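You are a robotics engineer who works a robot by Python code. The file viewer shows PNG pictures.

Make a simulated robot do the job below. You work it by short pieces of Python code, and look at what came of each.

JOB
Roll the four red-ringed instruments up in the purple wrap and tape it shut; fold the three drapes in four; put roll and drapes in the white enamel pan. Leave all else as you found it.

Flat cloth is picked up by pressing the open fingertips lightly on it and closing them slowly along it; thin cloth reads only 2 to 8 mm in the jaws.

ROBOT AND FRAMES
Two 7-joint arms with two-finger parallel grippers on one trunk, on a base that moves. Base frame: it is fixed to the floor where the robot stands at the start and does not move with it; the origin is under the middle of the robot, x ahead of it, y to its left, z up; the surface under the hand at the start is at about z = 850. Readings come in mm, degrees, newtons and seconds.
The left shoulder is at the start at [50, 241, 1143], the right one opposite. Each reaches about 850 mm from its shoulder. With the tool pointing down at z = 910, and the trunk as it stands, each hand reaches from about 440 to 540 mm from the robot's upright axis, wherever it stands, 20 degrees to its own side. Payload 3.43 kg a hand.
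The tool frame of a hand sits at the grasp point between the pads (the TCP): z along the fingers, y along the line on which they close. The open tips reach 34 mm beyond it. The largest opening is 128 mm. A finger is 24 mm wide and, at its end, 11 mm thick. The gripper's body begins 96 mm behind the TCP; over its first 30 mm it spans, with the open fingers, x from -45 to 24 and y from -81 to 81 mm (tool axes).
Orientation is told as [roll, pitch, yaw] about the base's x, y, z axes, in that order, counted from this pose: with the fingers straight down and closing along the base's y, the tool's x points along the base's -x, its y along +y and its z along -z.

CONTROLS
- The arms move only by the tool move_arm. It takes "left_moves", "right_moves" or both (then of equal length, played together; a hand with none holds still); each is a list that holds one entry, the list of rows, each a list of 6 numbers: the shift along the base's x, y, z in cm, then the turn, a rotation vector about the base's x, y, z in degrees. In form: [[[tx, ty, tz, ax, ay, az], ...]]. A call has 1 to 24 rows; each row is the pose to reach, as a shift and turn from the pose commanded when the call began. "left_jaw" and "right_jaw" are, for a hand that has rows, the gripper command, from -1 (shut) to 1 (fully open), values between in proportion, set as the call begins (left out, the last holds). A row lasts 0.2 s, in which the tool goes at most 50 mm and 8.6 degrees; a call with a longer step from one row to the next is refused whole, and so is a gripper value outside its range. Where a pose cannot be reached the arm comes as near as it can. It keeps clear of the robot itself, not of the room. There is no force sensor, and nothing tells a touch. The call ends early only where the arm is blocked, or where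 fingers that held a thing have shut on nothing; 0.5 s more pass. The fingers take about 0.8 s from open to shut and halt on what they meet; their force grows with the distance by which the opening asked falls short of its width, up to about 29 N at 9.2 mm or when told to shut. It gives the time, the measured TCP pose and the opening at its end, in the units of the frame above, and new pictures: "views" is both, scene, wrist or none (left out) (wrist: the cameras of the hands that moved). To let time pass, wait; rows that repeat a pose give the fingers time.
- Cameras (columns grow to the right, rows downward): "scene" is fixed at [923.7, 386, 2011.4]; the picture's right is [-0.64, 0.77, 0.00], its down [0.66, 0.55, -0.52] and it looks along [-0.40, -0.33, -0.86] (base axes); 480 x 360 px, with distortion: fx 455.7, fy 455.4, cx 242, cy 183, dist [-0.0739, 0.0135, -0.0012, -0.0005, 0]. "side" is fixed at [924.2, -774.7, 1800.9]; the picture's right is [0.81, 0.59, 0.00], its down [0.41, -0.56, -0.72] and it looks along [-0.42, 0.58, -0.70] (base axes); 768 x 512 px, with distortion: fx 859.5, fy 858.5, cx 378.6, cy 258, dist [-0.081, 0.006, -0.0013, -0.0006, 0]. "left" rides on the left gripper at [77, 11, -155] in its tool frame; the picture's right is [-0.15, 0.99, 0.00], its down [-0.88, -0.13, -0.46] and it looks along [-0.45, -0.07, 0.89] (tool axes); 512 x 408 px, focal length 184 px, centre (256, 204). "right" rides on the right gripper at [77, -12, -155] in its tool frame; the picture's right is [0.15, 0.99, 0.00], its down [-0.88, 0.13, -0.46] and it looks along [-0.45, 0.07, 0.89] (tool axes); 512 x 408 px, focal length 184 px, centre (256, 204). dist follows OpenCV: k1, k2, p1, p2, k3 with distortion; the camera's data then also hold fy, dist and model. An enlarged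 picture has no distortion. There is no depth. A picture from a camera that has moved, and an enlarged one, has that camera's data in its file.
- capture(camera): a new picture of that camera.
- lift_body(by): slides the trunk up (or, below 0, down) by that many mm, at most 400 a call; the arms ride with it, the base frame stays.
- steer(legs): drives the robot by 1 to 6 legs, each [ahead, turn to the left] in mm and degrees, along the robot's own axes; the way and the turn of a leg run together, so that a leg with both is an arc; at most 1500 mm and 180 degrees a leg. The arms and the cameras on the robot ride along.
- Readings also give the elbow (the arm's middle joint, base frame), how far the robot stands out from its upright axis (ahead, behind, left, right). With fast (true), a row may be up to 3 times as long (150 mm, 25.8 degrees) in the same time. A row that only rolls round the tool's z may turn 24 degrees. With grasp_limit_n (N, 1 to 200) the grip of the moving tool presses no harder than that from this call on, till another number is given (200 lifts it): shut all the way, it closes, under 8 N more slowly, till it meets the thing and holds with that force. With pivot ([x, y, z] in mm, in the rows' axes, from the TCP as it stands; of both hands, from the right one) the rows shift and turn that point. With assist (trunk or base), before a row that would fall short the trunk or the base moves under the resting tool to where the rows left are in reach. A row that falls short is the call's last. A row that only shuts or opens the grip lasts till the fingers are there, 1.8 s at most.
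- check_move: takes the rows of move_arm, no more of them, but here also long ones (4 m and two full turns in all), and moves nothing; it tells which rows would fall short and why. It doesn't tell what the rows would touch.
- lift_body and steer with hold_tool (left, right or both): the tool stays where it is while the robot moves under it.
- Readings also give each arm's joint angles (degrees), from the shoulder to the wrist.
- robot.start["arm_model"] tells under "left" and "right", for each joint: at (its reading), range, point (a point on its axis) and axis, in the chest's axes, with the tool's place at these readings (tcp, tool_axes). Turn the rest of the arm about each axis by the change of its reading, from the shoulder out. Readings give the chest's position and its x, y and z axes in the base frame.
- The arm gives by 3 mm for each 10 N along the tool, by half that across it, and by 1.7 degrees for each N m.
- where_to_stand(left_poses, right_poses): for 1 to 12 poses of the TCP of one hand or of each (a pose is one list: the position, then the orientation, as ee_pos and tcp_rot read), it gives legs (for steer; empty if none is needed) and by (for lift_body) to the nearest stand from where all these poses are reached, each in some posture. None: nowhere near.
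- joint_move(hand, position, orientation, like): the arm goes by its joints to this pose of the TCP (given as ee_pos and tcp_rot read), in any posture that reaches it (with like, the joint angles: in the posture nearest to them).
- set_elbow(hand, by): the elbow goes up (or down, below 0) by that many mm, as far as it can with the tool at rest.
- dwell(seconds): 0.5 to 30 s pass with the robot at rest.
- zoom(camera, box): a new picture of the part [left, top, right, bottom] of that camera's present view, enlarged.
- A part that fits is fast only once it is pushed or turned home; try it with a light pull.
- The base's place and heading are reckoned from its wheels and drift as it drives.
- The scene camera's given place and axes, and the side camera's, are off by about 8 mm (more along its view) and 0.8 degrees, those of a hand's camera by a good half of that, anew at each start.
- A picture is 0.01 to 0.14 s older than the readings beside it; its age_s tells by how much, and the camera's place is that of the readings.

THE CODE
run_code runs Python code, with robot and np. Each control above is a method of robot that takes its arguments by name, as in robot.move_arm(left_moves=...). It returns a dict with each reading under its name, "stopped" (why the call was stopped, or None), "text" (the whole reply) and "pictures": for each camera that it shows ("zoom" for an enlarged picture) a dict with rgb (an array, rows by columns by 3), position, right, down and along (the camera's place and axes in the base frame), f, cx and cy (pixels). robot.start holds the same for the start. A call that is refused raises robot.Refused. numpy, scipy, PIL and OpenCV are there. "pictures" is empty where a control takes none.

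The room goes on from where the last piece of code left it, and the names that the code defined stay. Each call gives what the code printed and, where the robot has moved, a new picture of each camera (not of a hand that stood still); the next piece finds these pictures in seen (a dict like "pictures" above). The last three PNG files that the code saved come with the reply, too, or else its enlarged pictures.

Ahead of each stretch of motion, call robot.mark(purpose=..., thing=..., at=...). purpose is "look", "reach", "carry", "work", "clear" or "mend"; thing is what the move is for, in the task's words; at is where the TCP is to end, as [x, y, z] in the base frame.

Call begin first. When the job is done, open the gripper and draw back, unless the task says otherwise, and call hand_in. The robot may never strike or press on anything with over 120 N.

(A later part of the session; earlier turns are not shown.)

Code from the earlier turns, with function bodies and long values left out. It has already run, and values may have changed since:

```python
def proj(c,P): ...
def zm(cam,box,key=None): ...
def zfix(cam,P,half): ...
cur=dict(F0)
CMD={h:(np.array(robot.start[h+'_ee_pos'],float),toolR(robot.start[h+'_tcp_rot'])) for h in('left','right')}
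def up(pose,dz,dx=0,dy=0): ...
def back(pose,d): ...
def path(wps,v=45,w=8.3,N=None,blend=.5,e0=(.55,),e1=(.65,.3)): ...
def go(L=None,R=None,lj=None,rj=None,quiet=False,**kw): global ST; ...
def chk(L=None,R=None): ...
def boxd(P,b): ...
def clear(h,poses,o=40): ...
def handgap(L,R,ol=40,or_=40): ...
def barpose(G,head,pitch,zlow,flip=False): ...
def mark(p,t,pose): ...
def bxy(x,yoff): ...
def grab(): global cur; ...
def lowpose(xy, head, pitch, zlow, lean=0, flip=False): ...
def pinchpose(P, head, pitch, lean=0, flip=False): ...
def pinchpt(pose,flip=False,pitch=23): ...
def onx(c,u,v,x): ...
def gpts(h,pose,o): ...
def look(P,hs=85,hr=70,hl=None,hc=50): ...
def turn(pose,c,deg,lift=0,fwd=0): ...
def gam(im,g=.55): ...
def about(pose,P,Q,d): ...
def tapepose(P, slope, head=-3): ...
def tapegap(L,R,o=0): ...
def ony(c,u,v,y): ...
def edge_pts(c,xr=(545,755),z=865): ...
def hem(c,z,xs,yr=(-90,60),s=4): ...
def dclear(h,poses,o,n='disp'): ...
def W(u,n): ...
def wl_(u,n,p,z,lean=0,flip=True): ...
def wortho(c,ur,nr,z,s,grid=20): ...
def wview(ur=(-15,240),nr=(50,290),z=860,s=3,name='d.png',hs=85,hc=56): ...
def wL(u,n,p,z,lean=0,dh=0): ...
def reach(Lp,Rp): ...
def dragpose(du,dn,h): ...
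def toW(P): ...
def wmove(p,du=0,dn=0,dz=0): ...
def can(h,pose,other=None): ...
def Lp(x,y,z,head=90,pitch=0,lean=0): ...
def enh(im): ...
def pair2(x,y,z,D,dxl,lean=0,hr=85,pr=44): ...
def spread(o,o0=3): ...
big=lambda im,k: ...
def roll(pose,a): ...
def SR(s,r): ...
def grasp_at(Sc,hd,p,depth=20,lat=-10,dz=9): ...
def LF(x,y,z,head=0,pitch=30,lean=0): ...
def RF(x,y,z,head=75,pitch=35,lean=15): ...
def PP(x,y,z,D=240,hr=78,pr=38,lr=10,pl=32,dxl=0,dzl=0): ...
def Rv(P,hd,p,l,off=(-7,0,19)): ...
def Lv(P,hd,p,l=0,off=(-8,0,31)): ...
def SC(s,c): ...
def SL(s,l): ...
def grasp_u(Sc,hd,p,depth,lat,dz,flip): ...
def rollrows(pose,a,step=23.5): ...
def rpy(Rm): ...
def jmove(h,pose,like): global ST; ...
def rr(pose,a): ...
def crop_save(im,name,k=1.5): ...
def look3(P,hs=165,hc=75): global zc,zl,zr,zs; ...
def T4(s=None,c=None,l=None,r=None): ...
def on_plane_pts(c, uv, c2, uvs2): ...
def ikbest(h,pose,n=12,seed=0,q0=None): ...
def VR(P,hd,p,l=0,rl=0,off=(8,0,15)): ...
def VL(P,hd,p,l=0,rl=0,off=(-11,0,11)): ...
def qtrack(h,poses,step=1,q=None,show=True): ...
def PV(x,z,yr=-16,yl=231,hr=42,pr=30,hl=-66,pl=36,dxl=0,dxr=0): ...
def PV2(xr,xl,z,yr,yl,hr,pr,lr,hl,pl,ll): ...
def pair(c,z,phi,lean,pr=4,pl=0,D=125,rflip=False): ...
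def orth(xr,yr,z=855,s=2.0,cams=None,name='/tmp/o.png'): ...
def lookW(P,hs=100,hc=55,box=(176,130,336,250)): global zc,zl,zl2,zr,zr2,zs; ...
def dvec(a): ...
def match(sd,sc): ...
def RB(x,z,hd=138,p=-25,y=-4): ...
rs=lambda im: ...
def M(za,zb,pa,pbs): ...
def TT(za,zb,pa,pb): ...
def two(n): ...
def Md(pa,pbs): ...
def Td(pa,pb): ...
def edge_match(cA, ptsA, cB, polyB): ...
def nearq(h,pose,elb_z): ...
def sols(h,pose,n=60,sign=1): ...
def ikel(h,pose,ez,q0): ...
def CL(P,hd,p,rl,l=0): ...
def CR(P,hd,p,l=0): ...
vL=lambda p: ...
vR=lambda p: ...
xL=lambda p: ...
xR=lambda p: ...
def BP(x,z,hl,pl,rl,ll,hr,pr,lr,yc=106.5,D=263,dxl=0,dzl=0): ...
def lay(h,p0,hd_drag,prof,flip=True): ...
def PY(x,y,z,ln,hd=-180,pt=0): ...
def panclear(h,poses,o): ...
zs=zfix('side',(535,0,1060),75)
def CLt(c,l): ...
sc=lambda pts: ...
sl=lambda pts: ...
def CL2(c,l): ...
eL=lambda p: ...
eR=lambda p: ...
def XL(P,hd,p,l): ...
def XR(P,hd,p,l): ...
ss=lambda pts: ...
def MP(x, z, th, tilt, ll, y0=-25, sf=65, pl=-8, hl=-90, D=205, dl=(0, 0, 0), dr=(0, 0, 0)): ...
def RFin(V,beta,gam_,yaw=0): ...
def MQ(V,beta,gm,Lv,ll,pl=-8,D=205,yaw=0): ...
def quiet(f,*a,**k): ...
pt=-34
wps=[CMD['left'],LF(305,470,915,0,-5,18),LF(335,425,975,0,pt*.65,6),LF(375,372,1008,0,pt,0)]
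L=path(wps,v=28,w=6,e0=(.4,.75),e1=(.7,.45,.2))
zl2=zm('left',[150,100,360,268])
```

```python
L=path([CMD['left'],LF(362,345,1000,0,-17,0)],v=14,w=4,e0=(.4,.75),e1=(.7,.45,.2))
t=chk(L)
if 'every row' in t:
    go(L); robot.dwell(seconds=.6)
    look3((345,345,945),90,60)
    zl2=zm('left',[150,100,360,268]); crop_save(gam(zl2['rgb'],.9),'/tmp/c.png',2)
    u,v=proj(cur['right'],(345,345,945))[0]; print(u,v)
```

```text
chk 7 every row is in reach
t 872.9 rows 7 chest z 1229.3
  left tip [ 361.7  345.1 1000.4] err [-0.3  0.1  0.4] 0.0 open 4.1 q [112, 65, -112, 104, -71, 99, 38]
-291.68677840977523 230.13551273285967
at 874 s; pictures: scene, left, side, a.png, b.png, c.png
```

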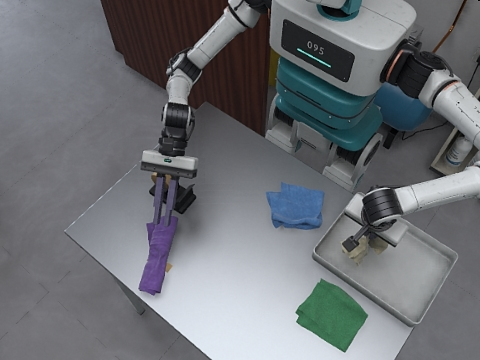

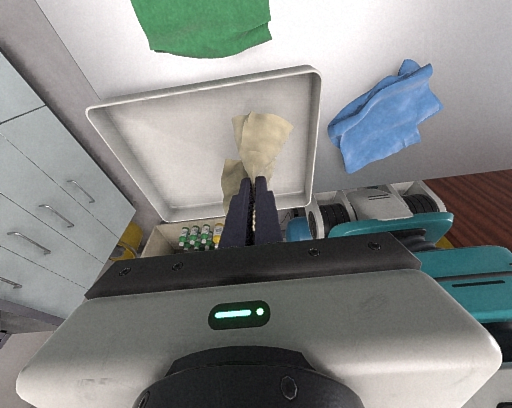

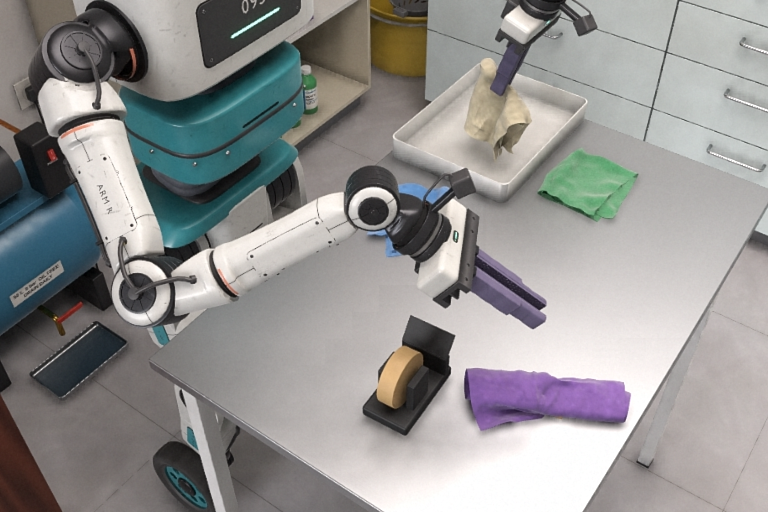

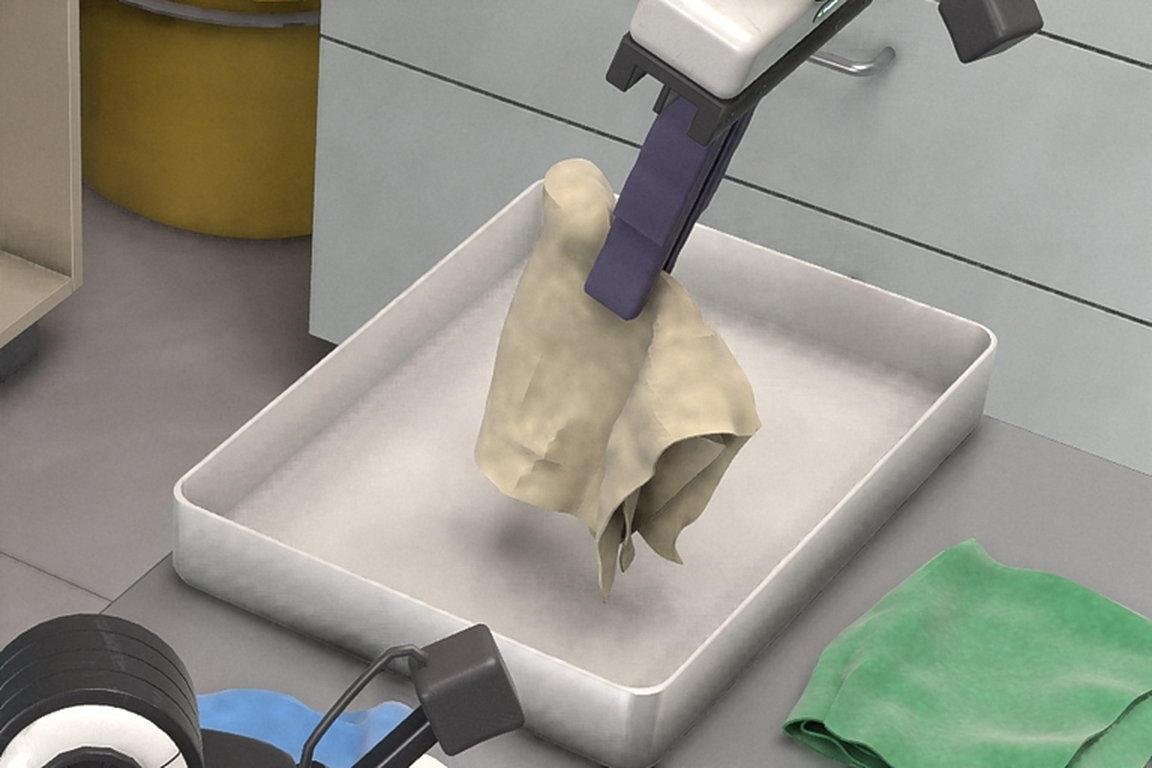

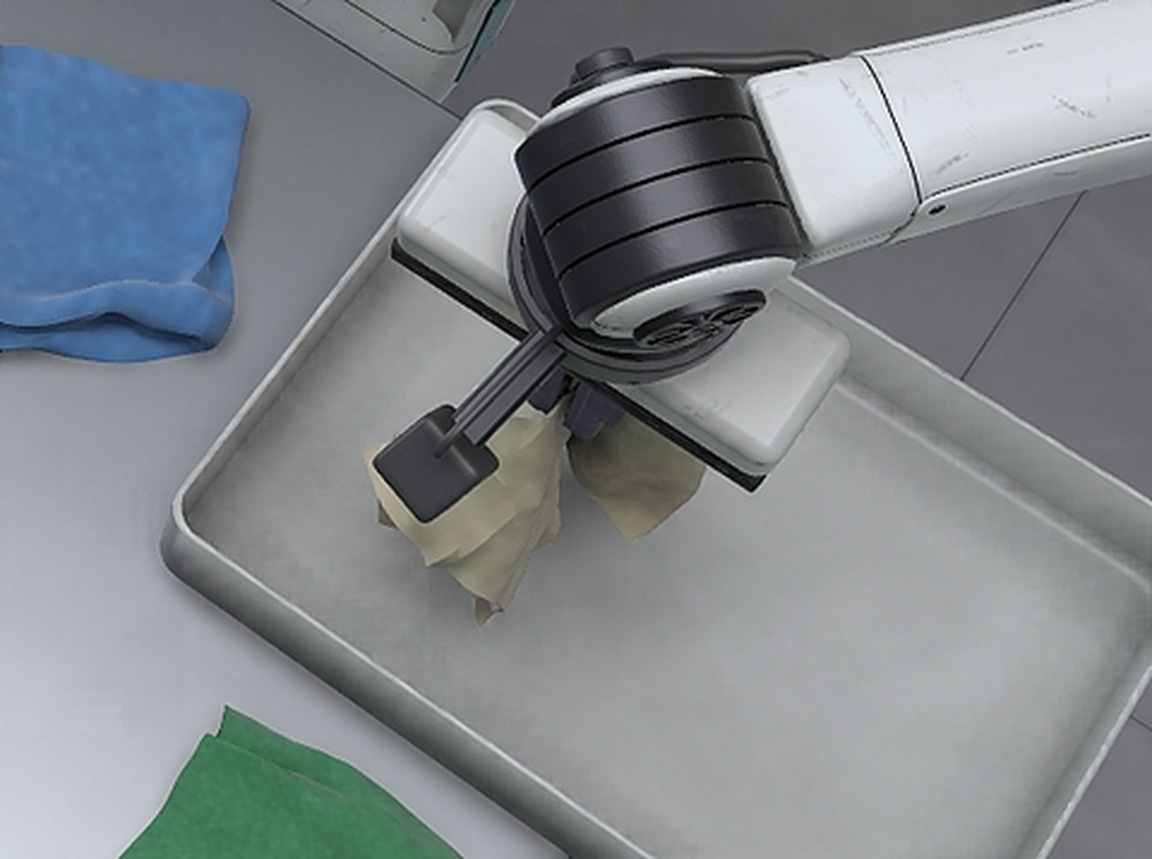

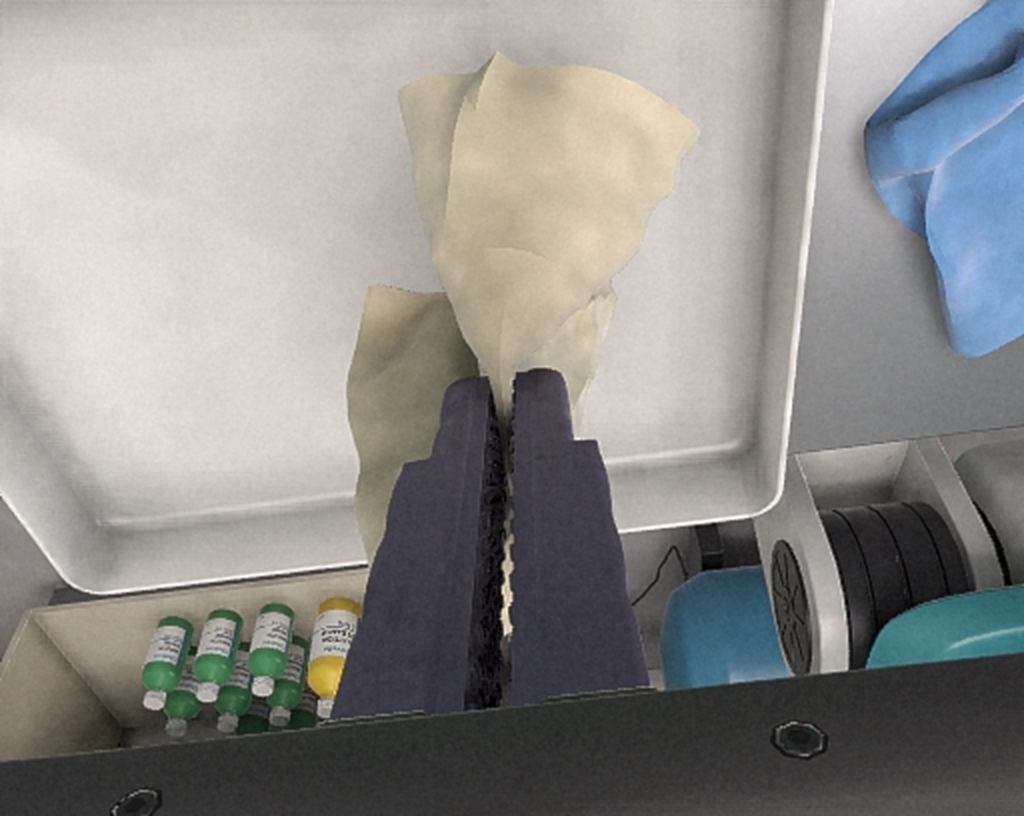

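```python
w1=[CMD['left'],LF(345,492,1004,0,-13,0)]
L1=path(w1,v=32,e0=(.4,.75),e1=(.7,.45,.2))
w2=[L1[-1],LF(332,455,976,0,-10,-9),LF(320,405,936,0,-6,-21),LF(308,350,896,0,-2,-30),LF(301,298,867,0,0,-27)]
L2=path(w2,v=22,w=5,e0=(.4,.75),e1=(.7,.45,.2))
l=L2[-1]; Lw=path([l,back(l,45),up(back(l,70),40)],v=24)
t=chk(L1+L2); chk(L1+L2+Lw); qtrack('left',L1+L2+Lw,3); panclear('left',L2,5); panclear('left',Lw,18); handgap(L2+Lw,[CMD['right']],5,15)
```

```text
chk 23 every row is in reach
chk 29 every row is in reach
   [112, 66, -112, 104, -72, 100, 37] 0.2 0.0 [185.0, 517.0, 1276.0]
   [115, 76, -113, 101, -78, 103, 25] 0.0 0.0 [140.0, 537.0, 1262.0]
   [116, 81, -113, 97, -82, 105, 16] 0.0 0.0 [112.0, 545.0, 1251.0]
   [116, 82, -113, 104, -86, 104, 22] 0.0 0.0 [107.0, 546.0, 1247.0]
   [112, 79, -117, 120, -95, 99, 41] 0.0 0.0 [124.0, 542.0, 1249.0]
   [106, 68, -121, 129, -103, 97, 62] 0.0 0.0 [181.0, 522.0, 1255.0]
   [98, 53, -122, 132, -107, 97, 81] 0.0 0.0 [250.0, 479.0, 1246.0]
   [93, 46, -121, 132, -109, 94, 89] 0.2 0.0 [278.0, 452.0, 1231.0]
   [96, 43, -117, 133, -102, 97, 91] 0.0 0.0 [288.0, 441.0, 1246.0]
   [103, 42, -110, 135, -90, 102, 91] 0.0 0.0 [287.0, 436.0, 1279.0]
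   [104, 42, -109, 135, -89, 103, 91] 0.1 0.0 [287.0, 435.0, 1282.0]
pan walls {'fing': (8.3, 14), 'body': (70.3, 10), 'cam': (110.8, 14), 'wrist': (125.6, 14)} lowest finger z 860.9
pan walls {'fing': (2.3, 0), 'body': (84.8, 0), 'cam': (123.9, 0), 'wrist': (138.8, 0)} lowest finger z 869.7
handgap (np.float64(233.0), 20, 'cam', 'body')
at 874 s; pictures: scene, side
```

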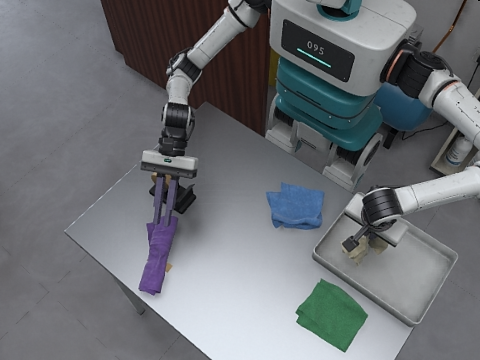

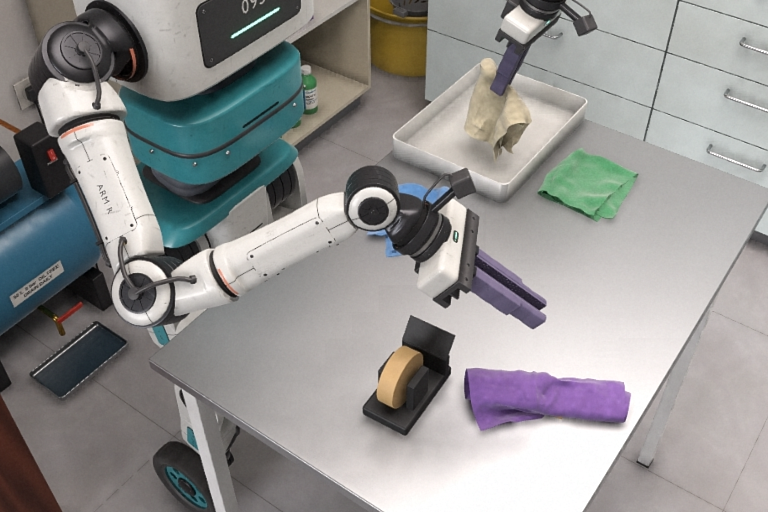

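```python
w2=[L1[-1],LF(332,457,976,0,-10,-9),LF(320,408,936,0,-6,-21),LF(311,365,904,0,-3,-28)]
L2=path(w2,v=22,w=5,e0=(.4,.75),e1=(.7,.45,.2))
mark('carry','beige drape',LF(301,302,867,0,0,-27))
go(L1+L2)
look3((320,400,880),90,60)
zl2=zm('left',[130,90,380,290]); crop_save(gam(zl2['rgb'],.9),'/tmp/c.png',2)
```

```text
t 877.8 rows 19 chest z 1229.9
  left tip [310.6 364.9 903.6] err [-0.5 -0.1 -0.4] 0.3 open 4.1 q [101, 59, -122, 131, -107, 97, 74]
at 878 s; pictures: scene, left, side, a.png, b.png, c.png
```

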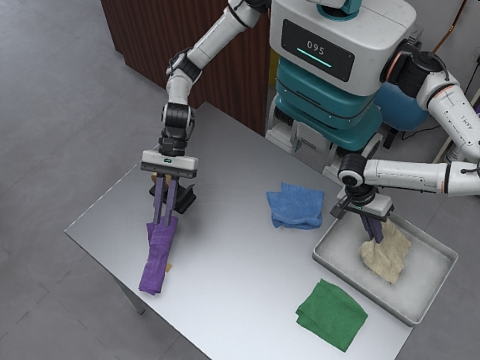

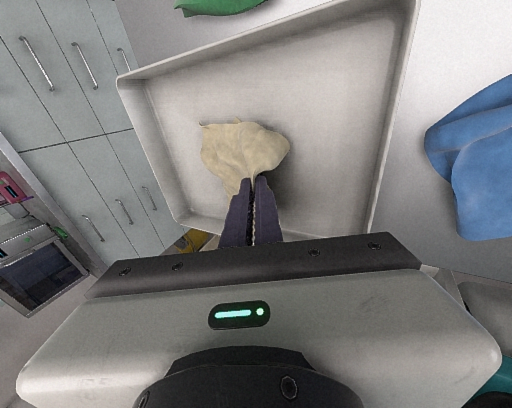

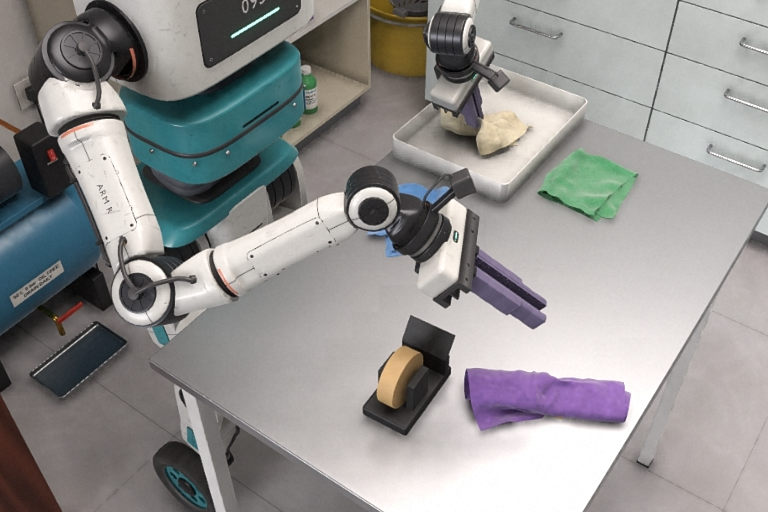

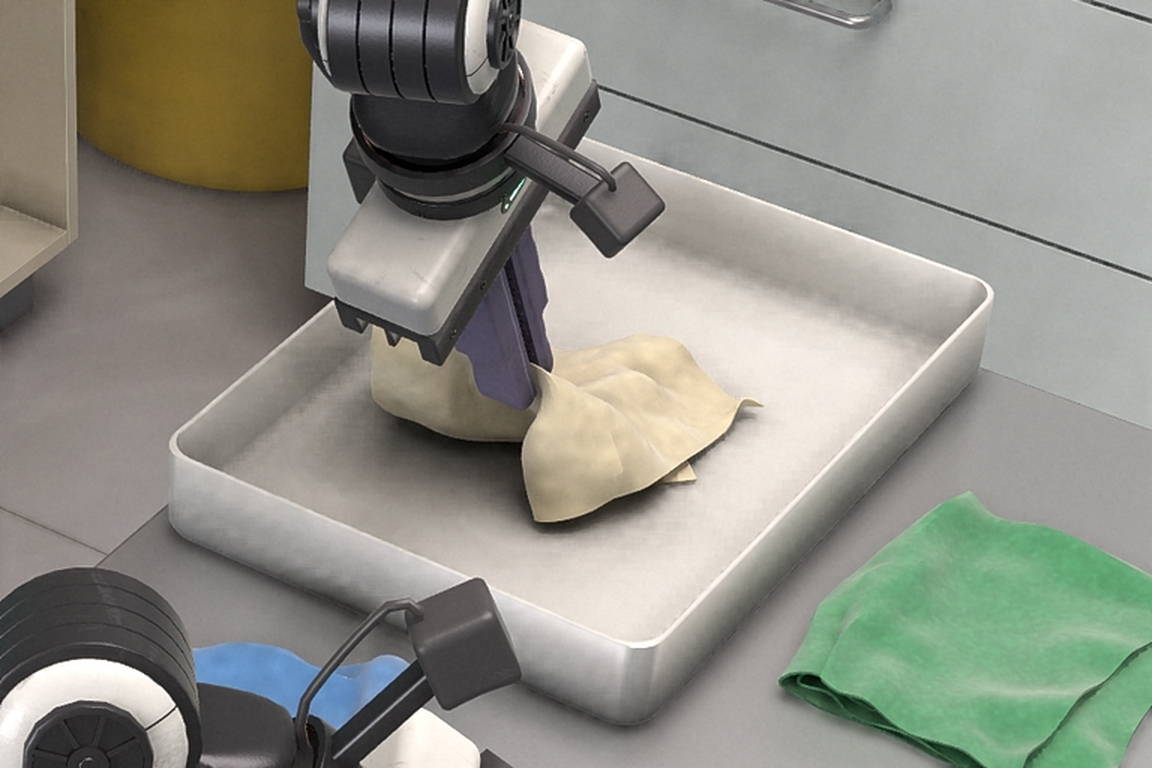

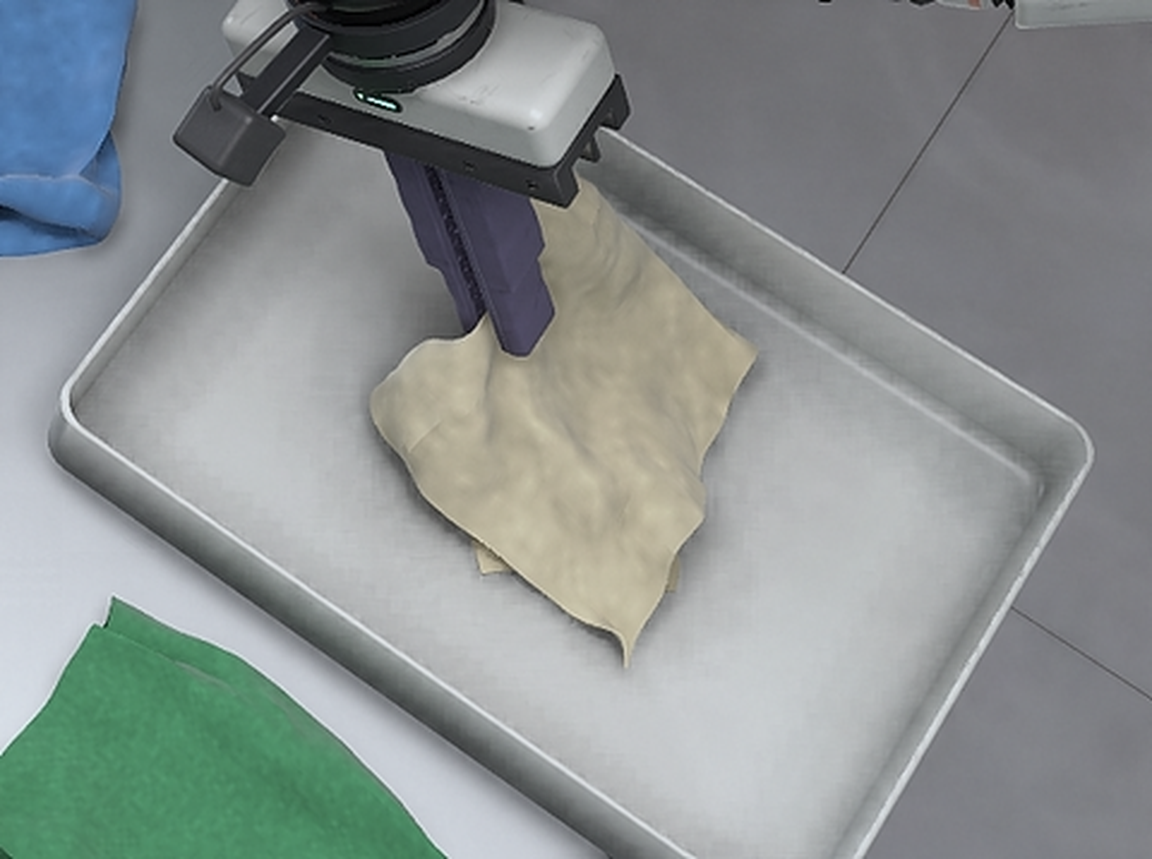

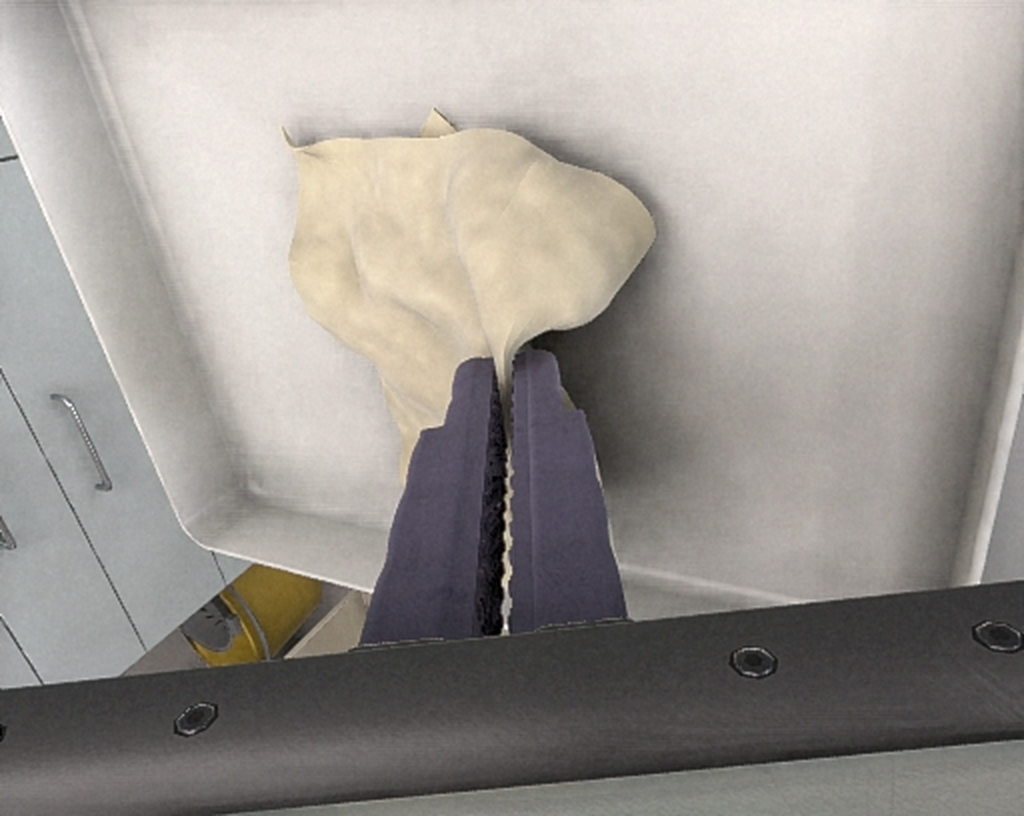

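```python
w3=[CMD['left'],LF(305,328,897,0,-3,-31),LF(301,303,869,0,0,-28)]
L=path(w3,v=16,w=4,e0=(.55,),e1=(.7,.45,.2))
t=chk(L); panclear('left',L,5)
if 'every row' in t:
    go(L)
    look3((320,345,870),90,60)
    zl2=zm('left',[130,90,380,290]); crop_save(gam(zl2['rgb'],.9),'/tmp/c.png',2)
```

```text
chk 7 every row is in reach
pan walls {'fing': (12.2, 6), 'body': (70.5, 6), 'cam': (109.9, 6), 'wrist': (124.3, 6)} lowest finger z 862.7
t 879.6 rows 7 chest z 1230.0
  left tip [300.7 303.2 868.8] err [-0.2  0.2 -0.2] 0.2 open 4.1 q [93, 45, -122, 131, -109, 95, 90]
at 880 s; pictures: scene, left, side, a.png, b.png, c.png
```

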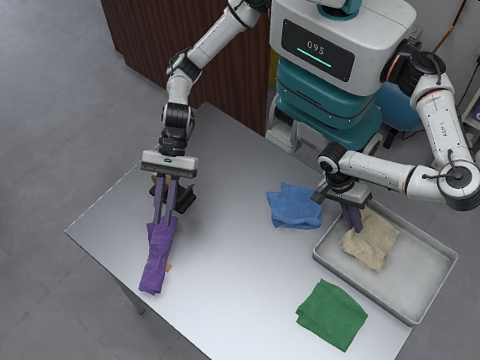

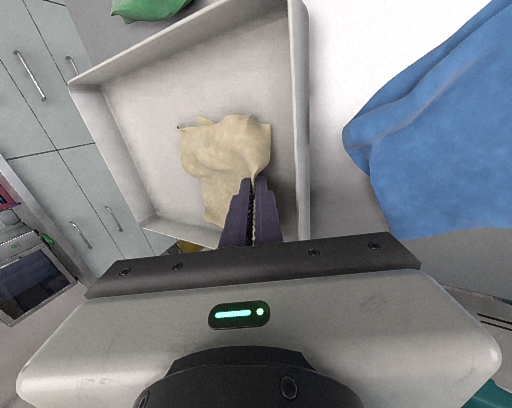

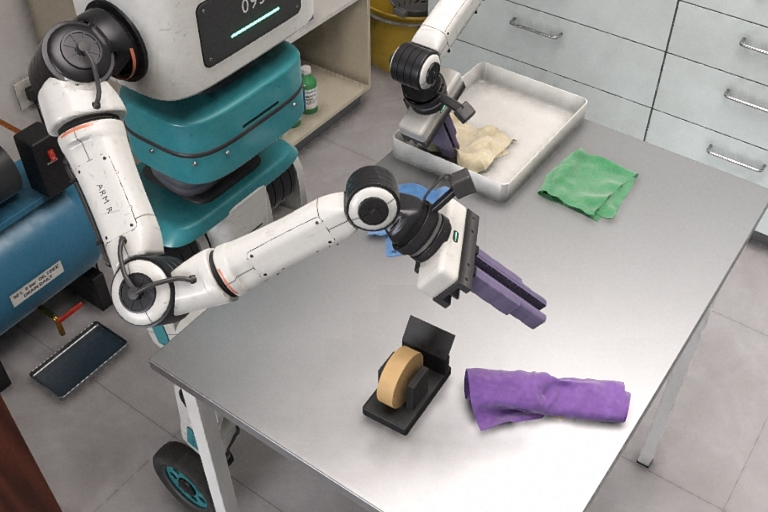

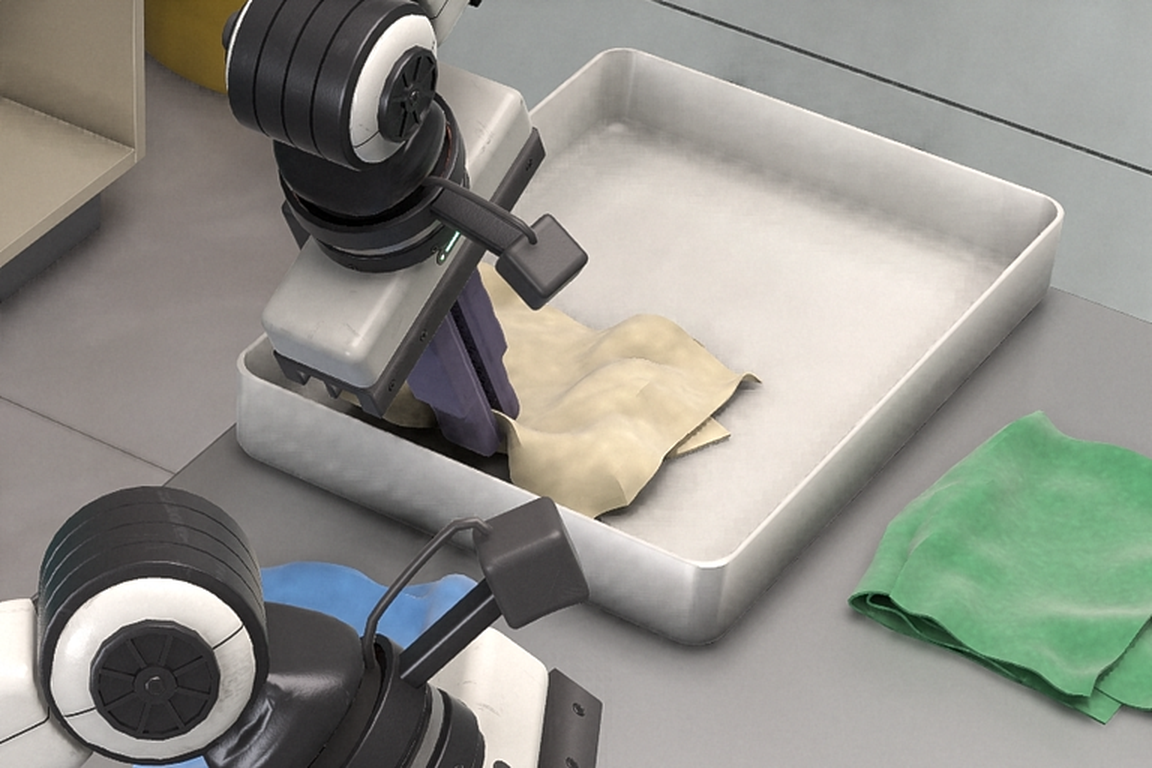

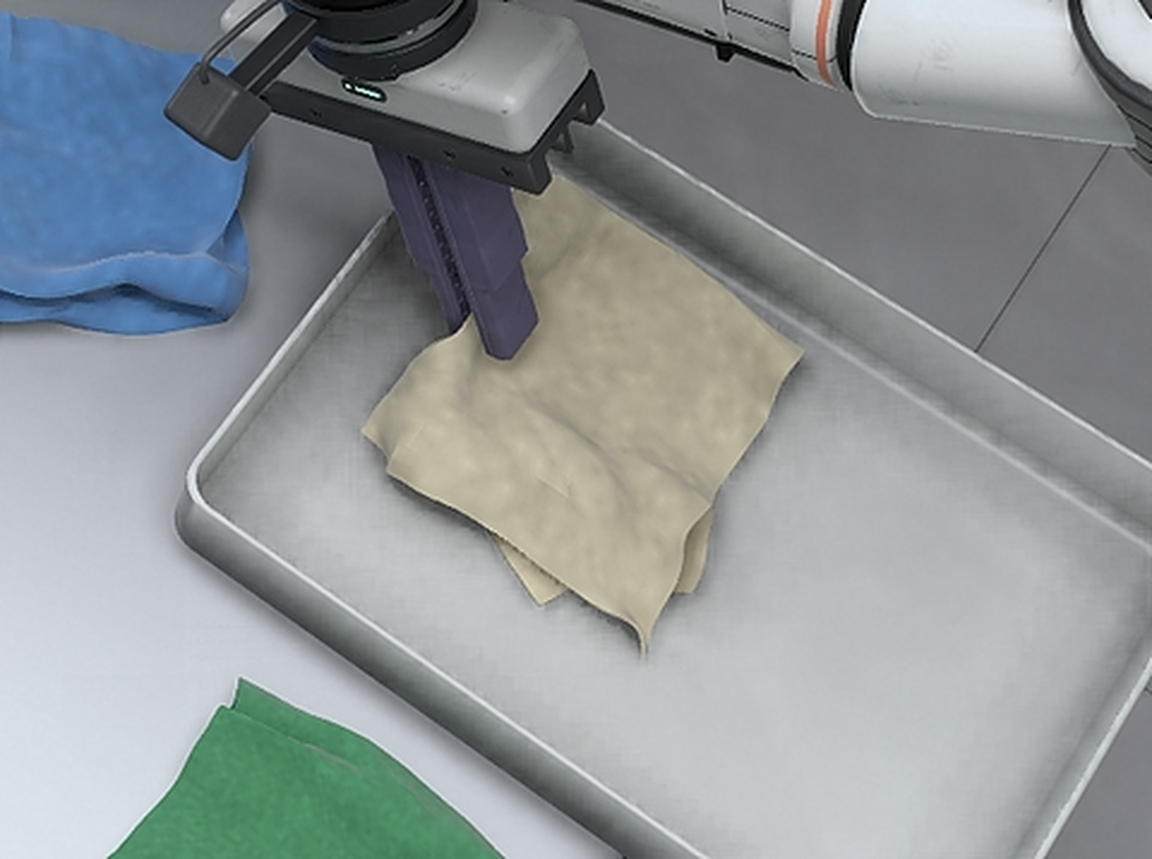

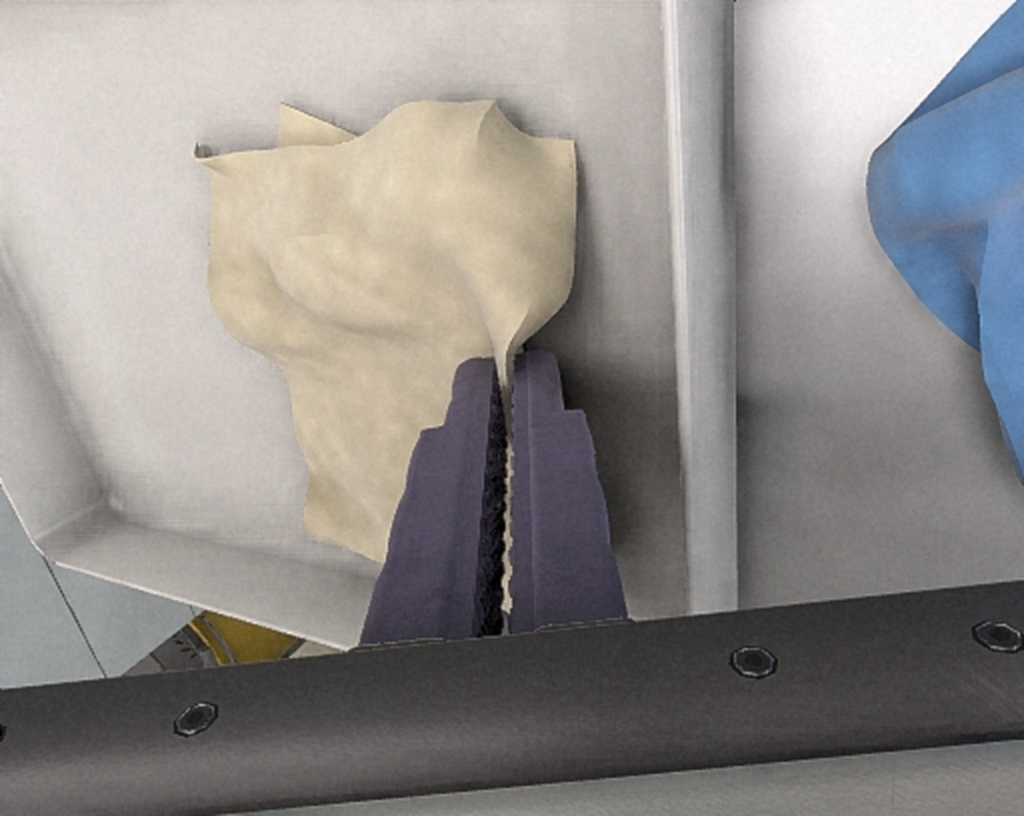

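```python
l=CMD['left']
Hg=LF(512,377,925,-90,0,0)
Lw=[l,l]+path([l,back(l,42),LF(345,295,960,-15,0,-14),LF(460,355,965,-68,0,-3),Hg],v=34,w=8)
t=chk(Lw); panclear('left',Lw[:7],18); qtrack('left',Lw,100)
G0=LF(512,377,853.5,-90,0); G1=LF(512,465,853.5,-90,0)
tr=path([G1,LF(505,465,900,-90,0,-8),LF(470,465,928,-90,0,-22),LF(410,465,920,-90,0,-30),LF(330,465,900,-90,0,-22),LF(280,465,868,-90,0,-8),LF(265,465,858,-90,0,0)],v=24)
chk(Lw+[G0,G1]+tr); qtrack('left',Lw+[G0,G1]+tr,6); panclear('left',tr,8)
if 'every row' in t:
    mark('clear','beige drape',Lw[5])
    go(Lw,lj=18)
    look3((420,380,860),130,80)
    zl2=zm('left',[130,60,380,260]); crop_save(gam(zl2['rgb'],.8),'/tmp/c.png',2)
```

```text
chk 17 every row is in reach
pan walls {'fing': (5.6, 2), 'body': (70.5, 0), 'cam': (109.9, 1), 'wrist': (124.3, 0)} lowest finger z 859.6
   [93, 45, -122, 132, -109, 95, 90] 0.0 0.0 [281.0, 449.0, 1232.0]
   [100, 56, -110, 83, -83, 78, -64] 0.1 0.0 [238.0, 487.0, 1254.0]
chk 34 every row is in reach
   [93, 45, -122, 132, -109, 95, 90] 0.0 0.0 [281.0, 449.0, 1232.0]
   [108, 63, -112, 131, -96, 90, 45] 0.0 0.0 [203.0, 508.0, 1271.0]
   [106, 64, -110, 103, -88, 82, -29] 0.0 0.0 [198.0, 512.0, 1265.0]
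   [91, 58, -112, 70, -82, 70, -80] 0.0 0.0 [230.0, 494.0, 1223.0]
   [101, 96, -112, 116, -107, 56, -65] 0.0 0.0 [37.0, 551.0, 1219.0]
   [95, 112, -112, 128, -107, 64, -71] 0.0 0.0 [-48.0, 536.0, 1213.0]
   [93, 105, -113, 123, -102, 73, -70] 0.2 0.0 [-10.0, 546.0, 1219.0]
pan walls {'fing': (15.6, 5), 'body': (86.0, 14), 'cam': (125.9, 14), 'wrist': (140.1, 14)} lowest finger z 858.0
t 883.8 rows 17 chest z 1229.8
  left tip [511.6 377.3 924.3] err [-0.3  0.3 -0.7] 0.2 open 18.1 q [99, 56, -110, 83, -83, 78, -64]
at 884 s; pictures: scene, left, side, a.png, b.png, c.png
```

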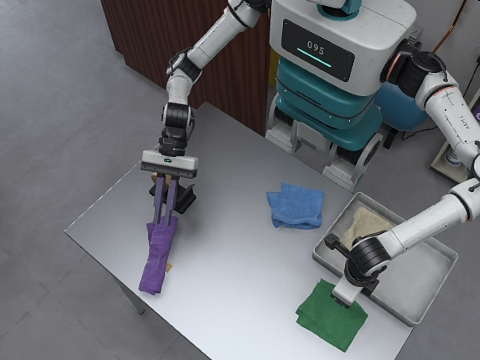

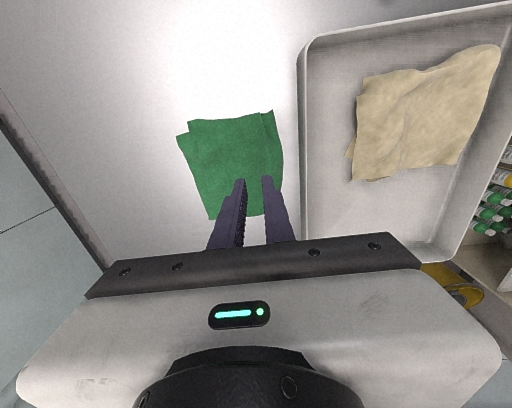

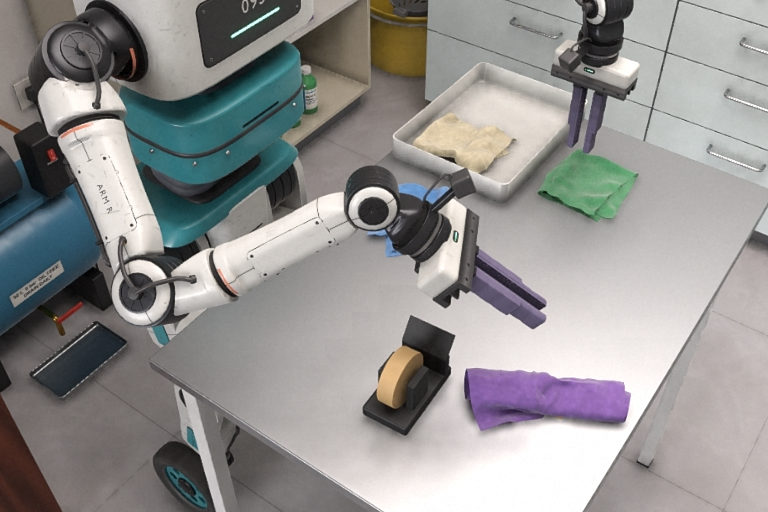

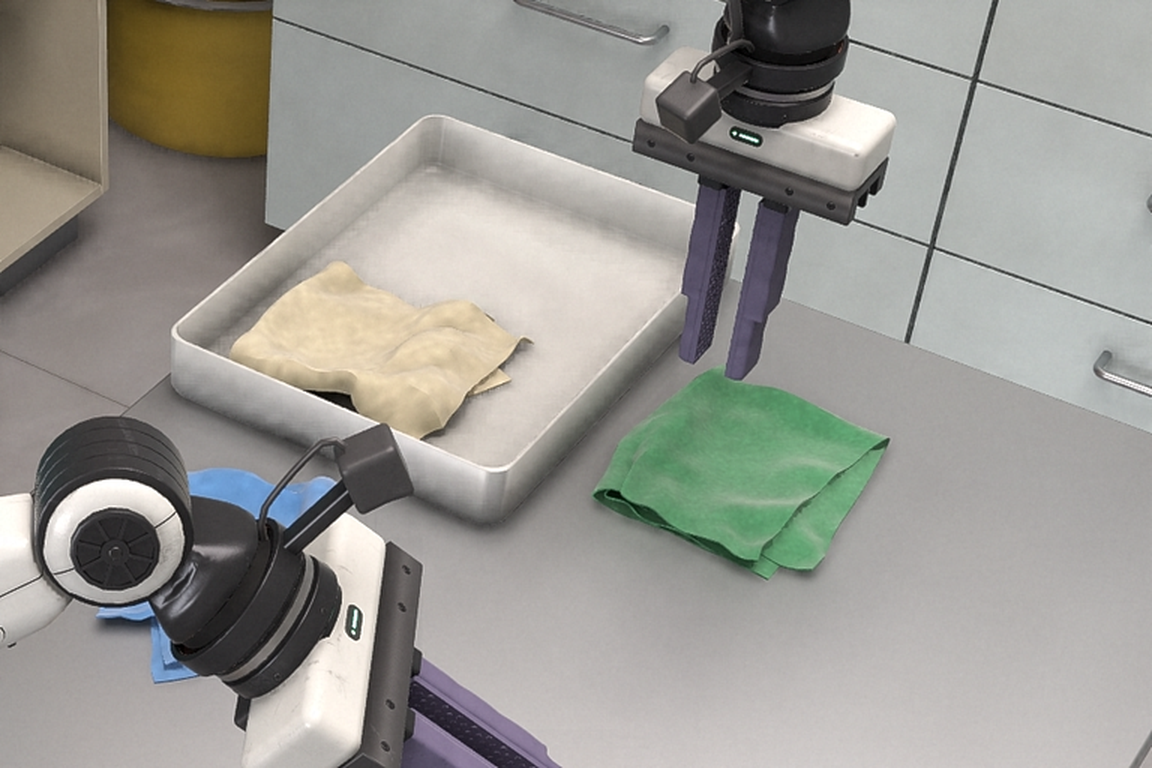

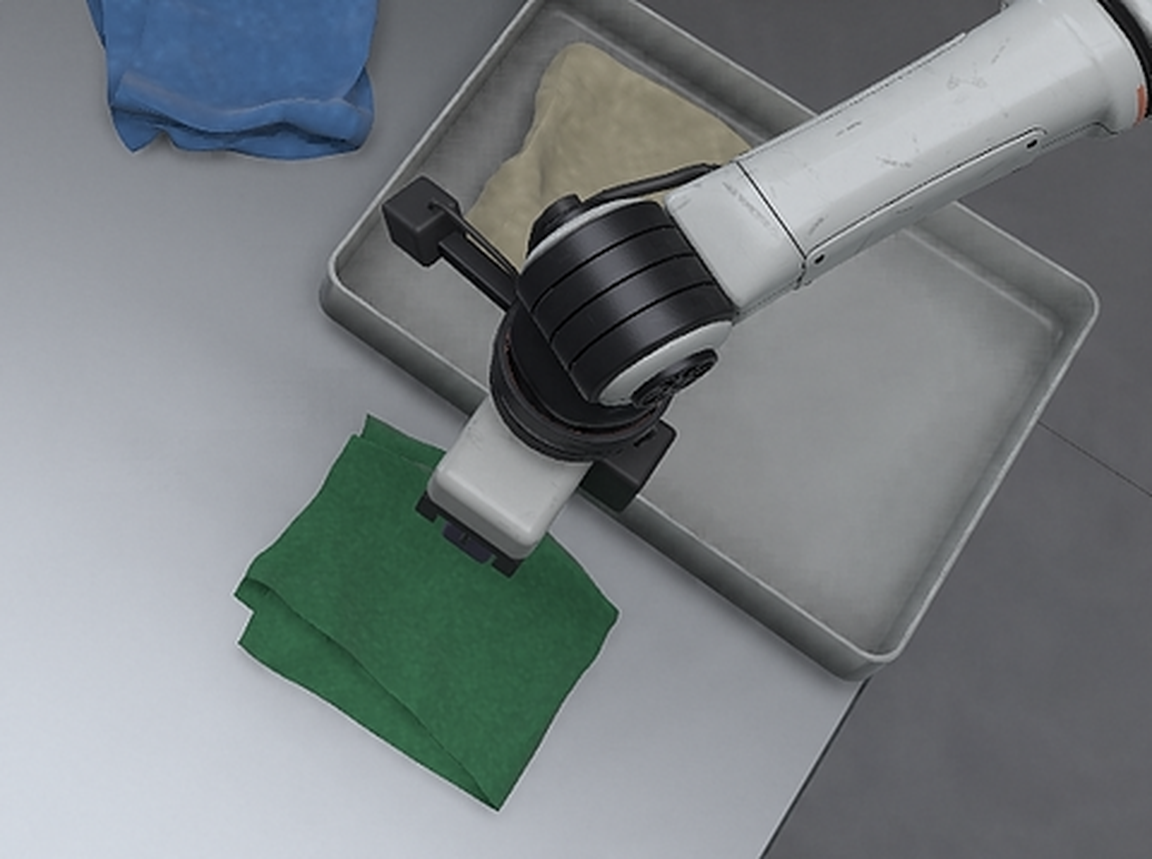

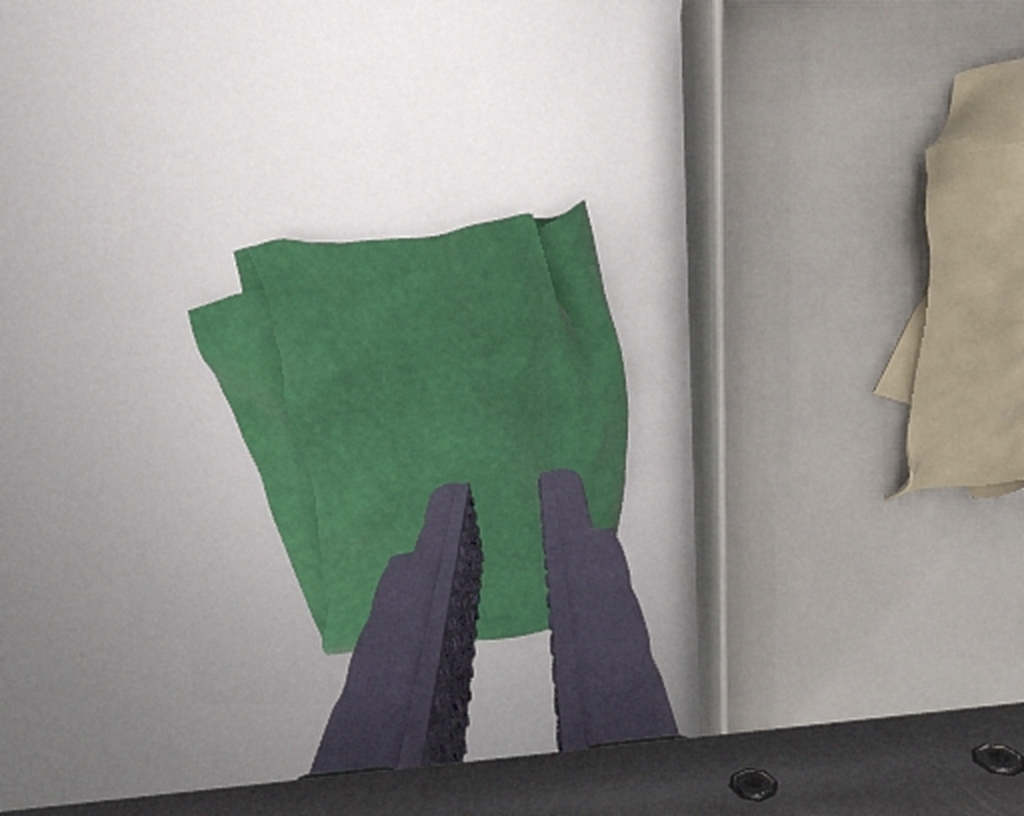

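```python
zs2=zfix('side',(510,330,858),45); crop_save(gam(zs2['rgb'],.8),'/tmp/a.png',1.5)
zl3=zm('left',[150,0,512,290])
orth((200,640),(230,570),z=857,s=2.2,cams=(zs,zl3))
```

```text
at 884 s; pictures: a.png, o.png
```

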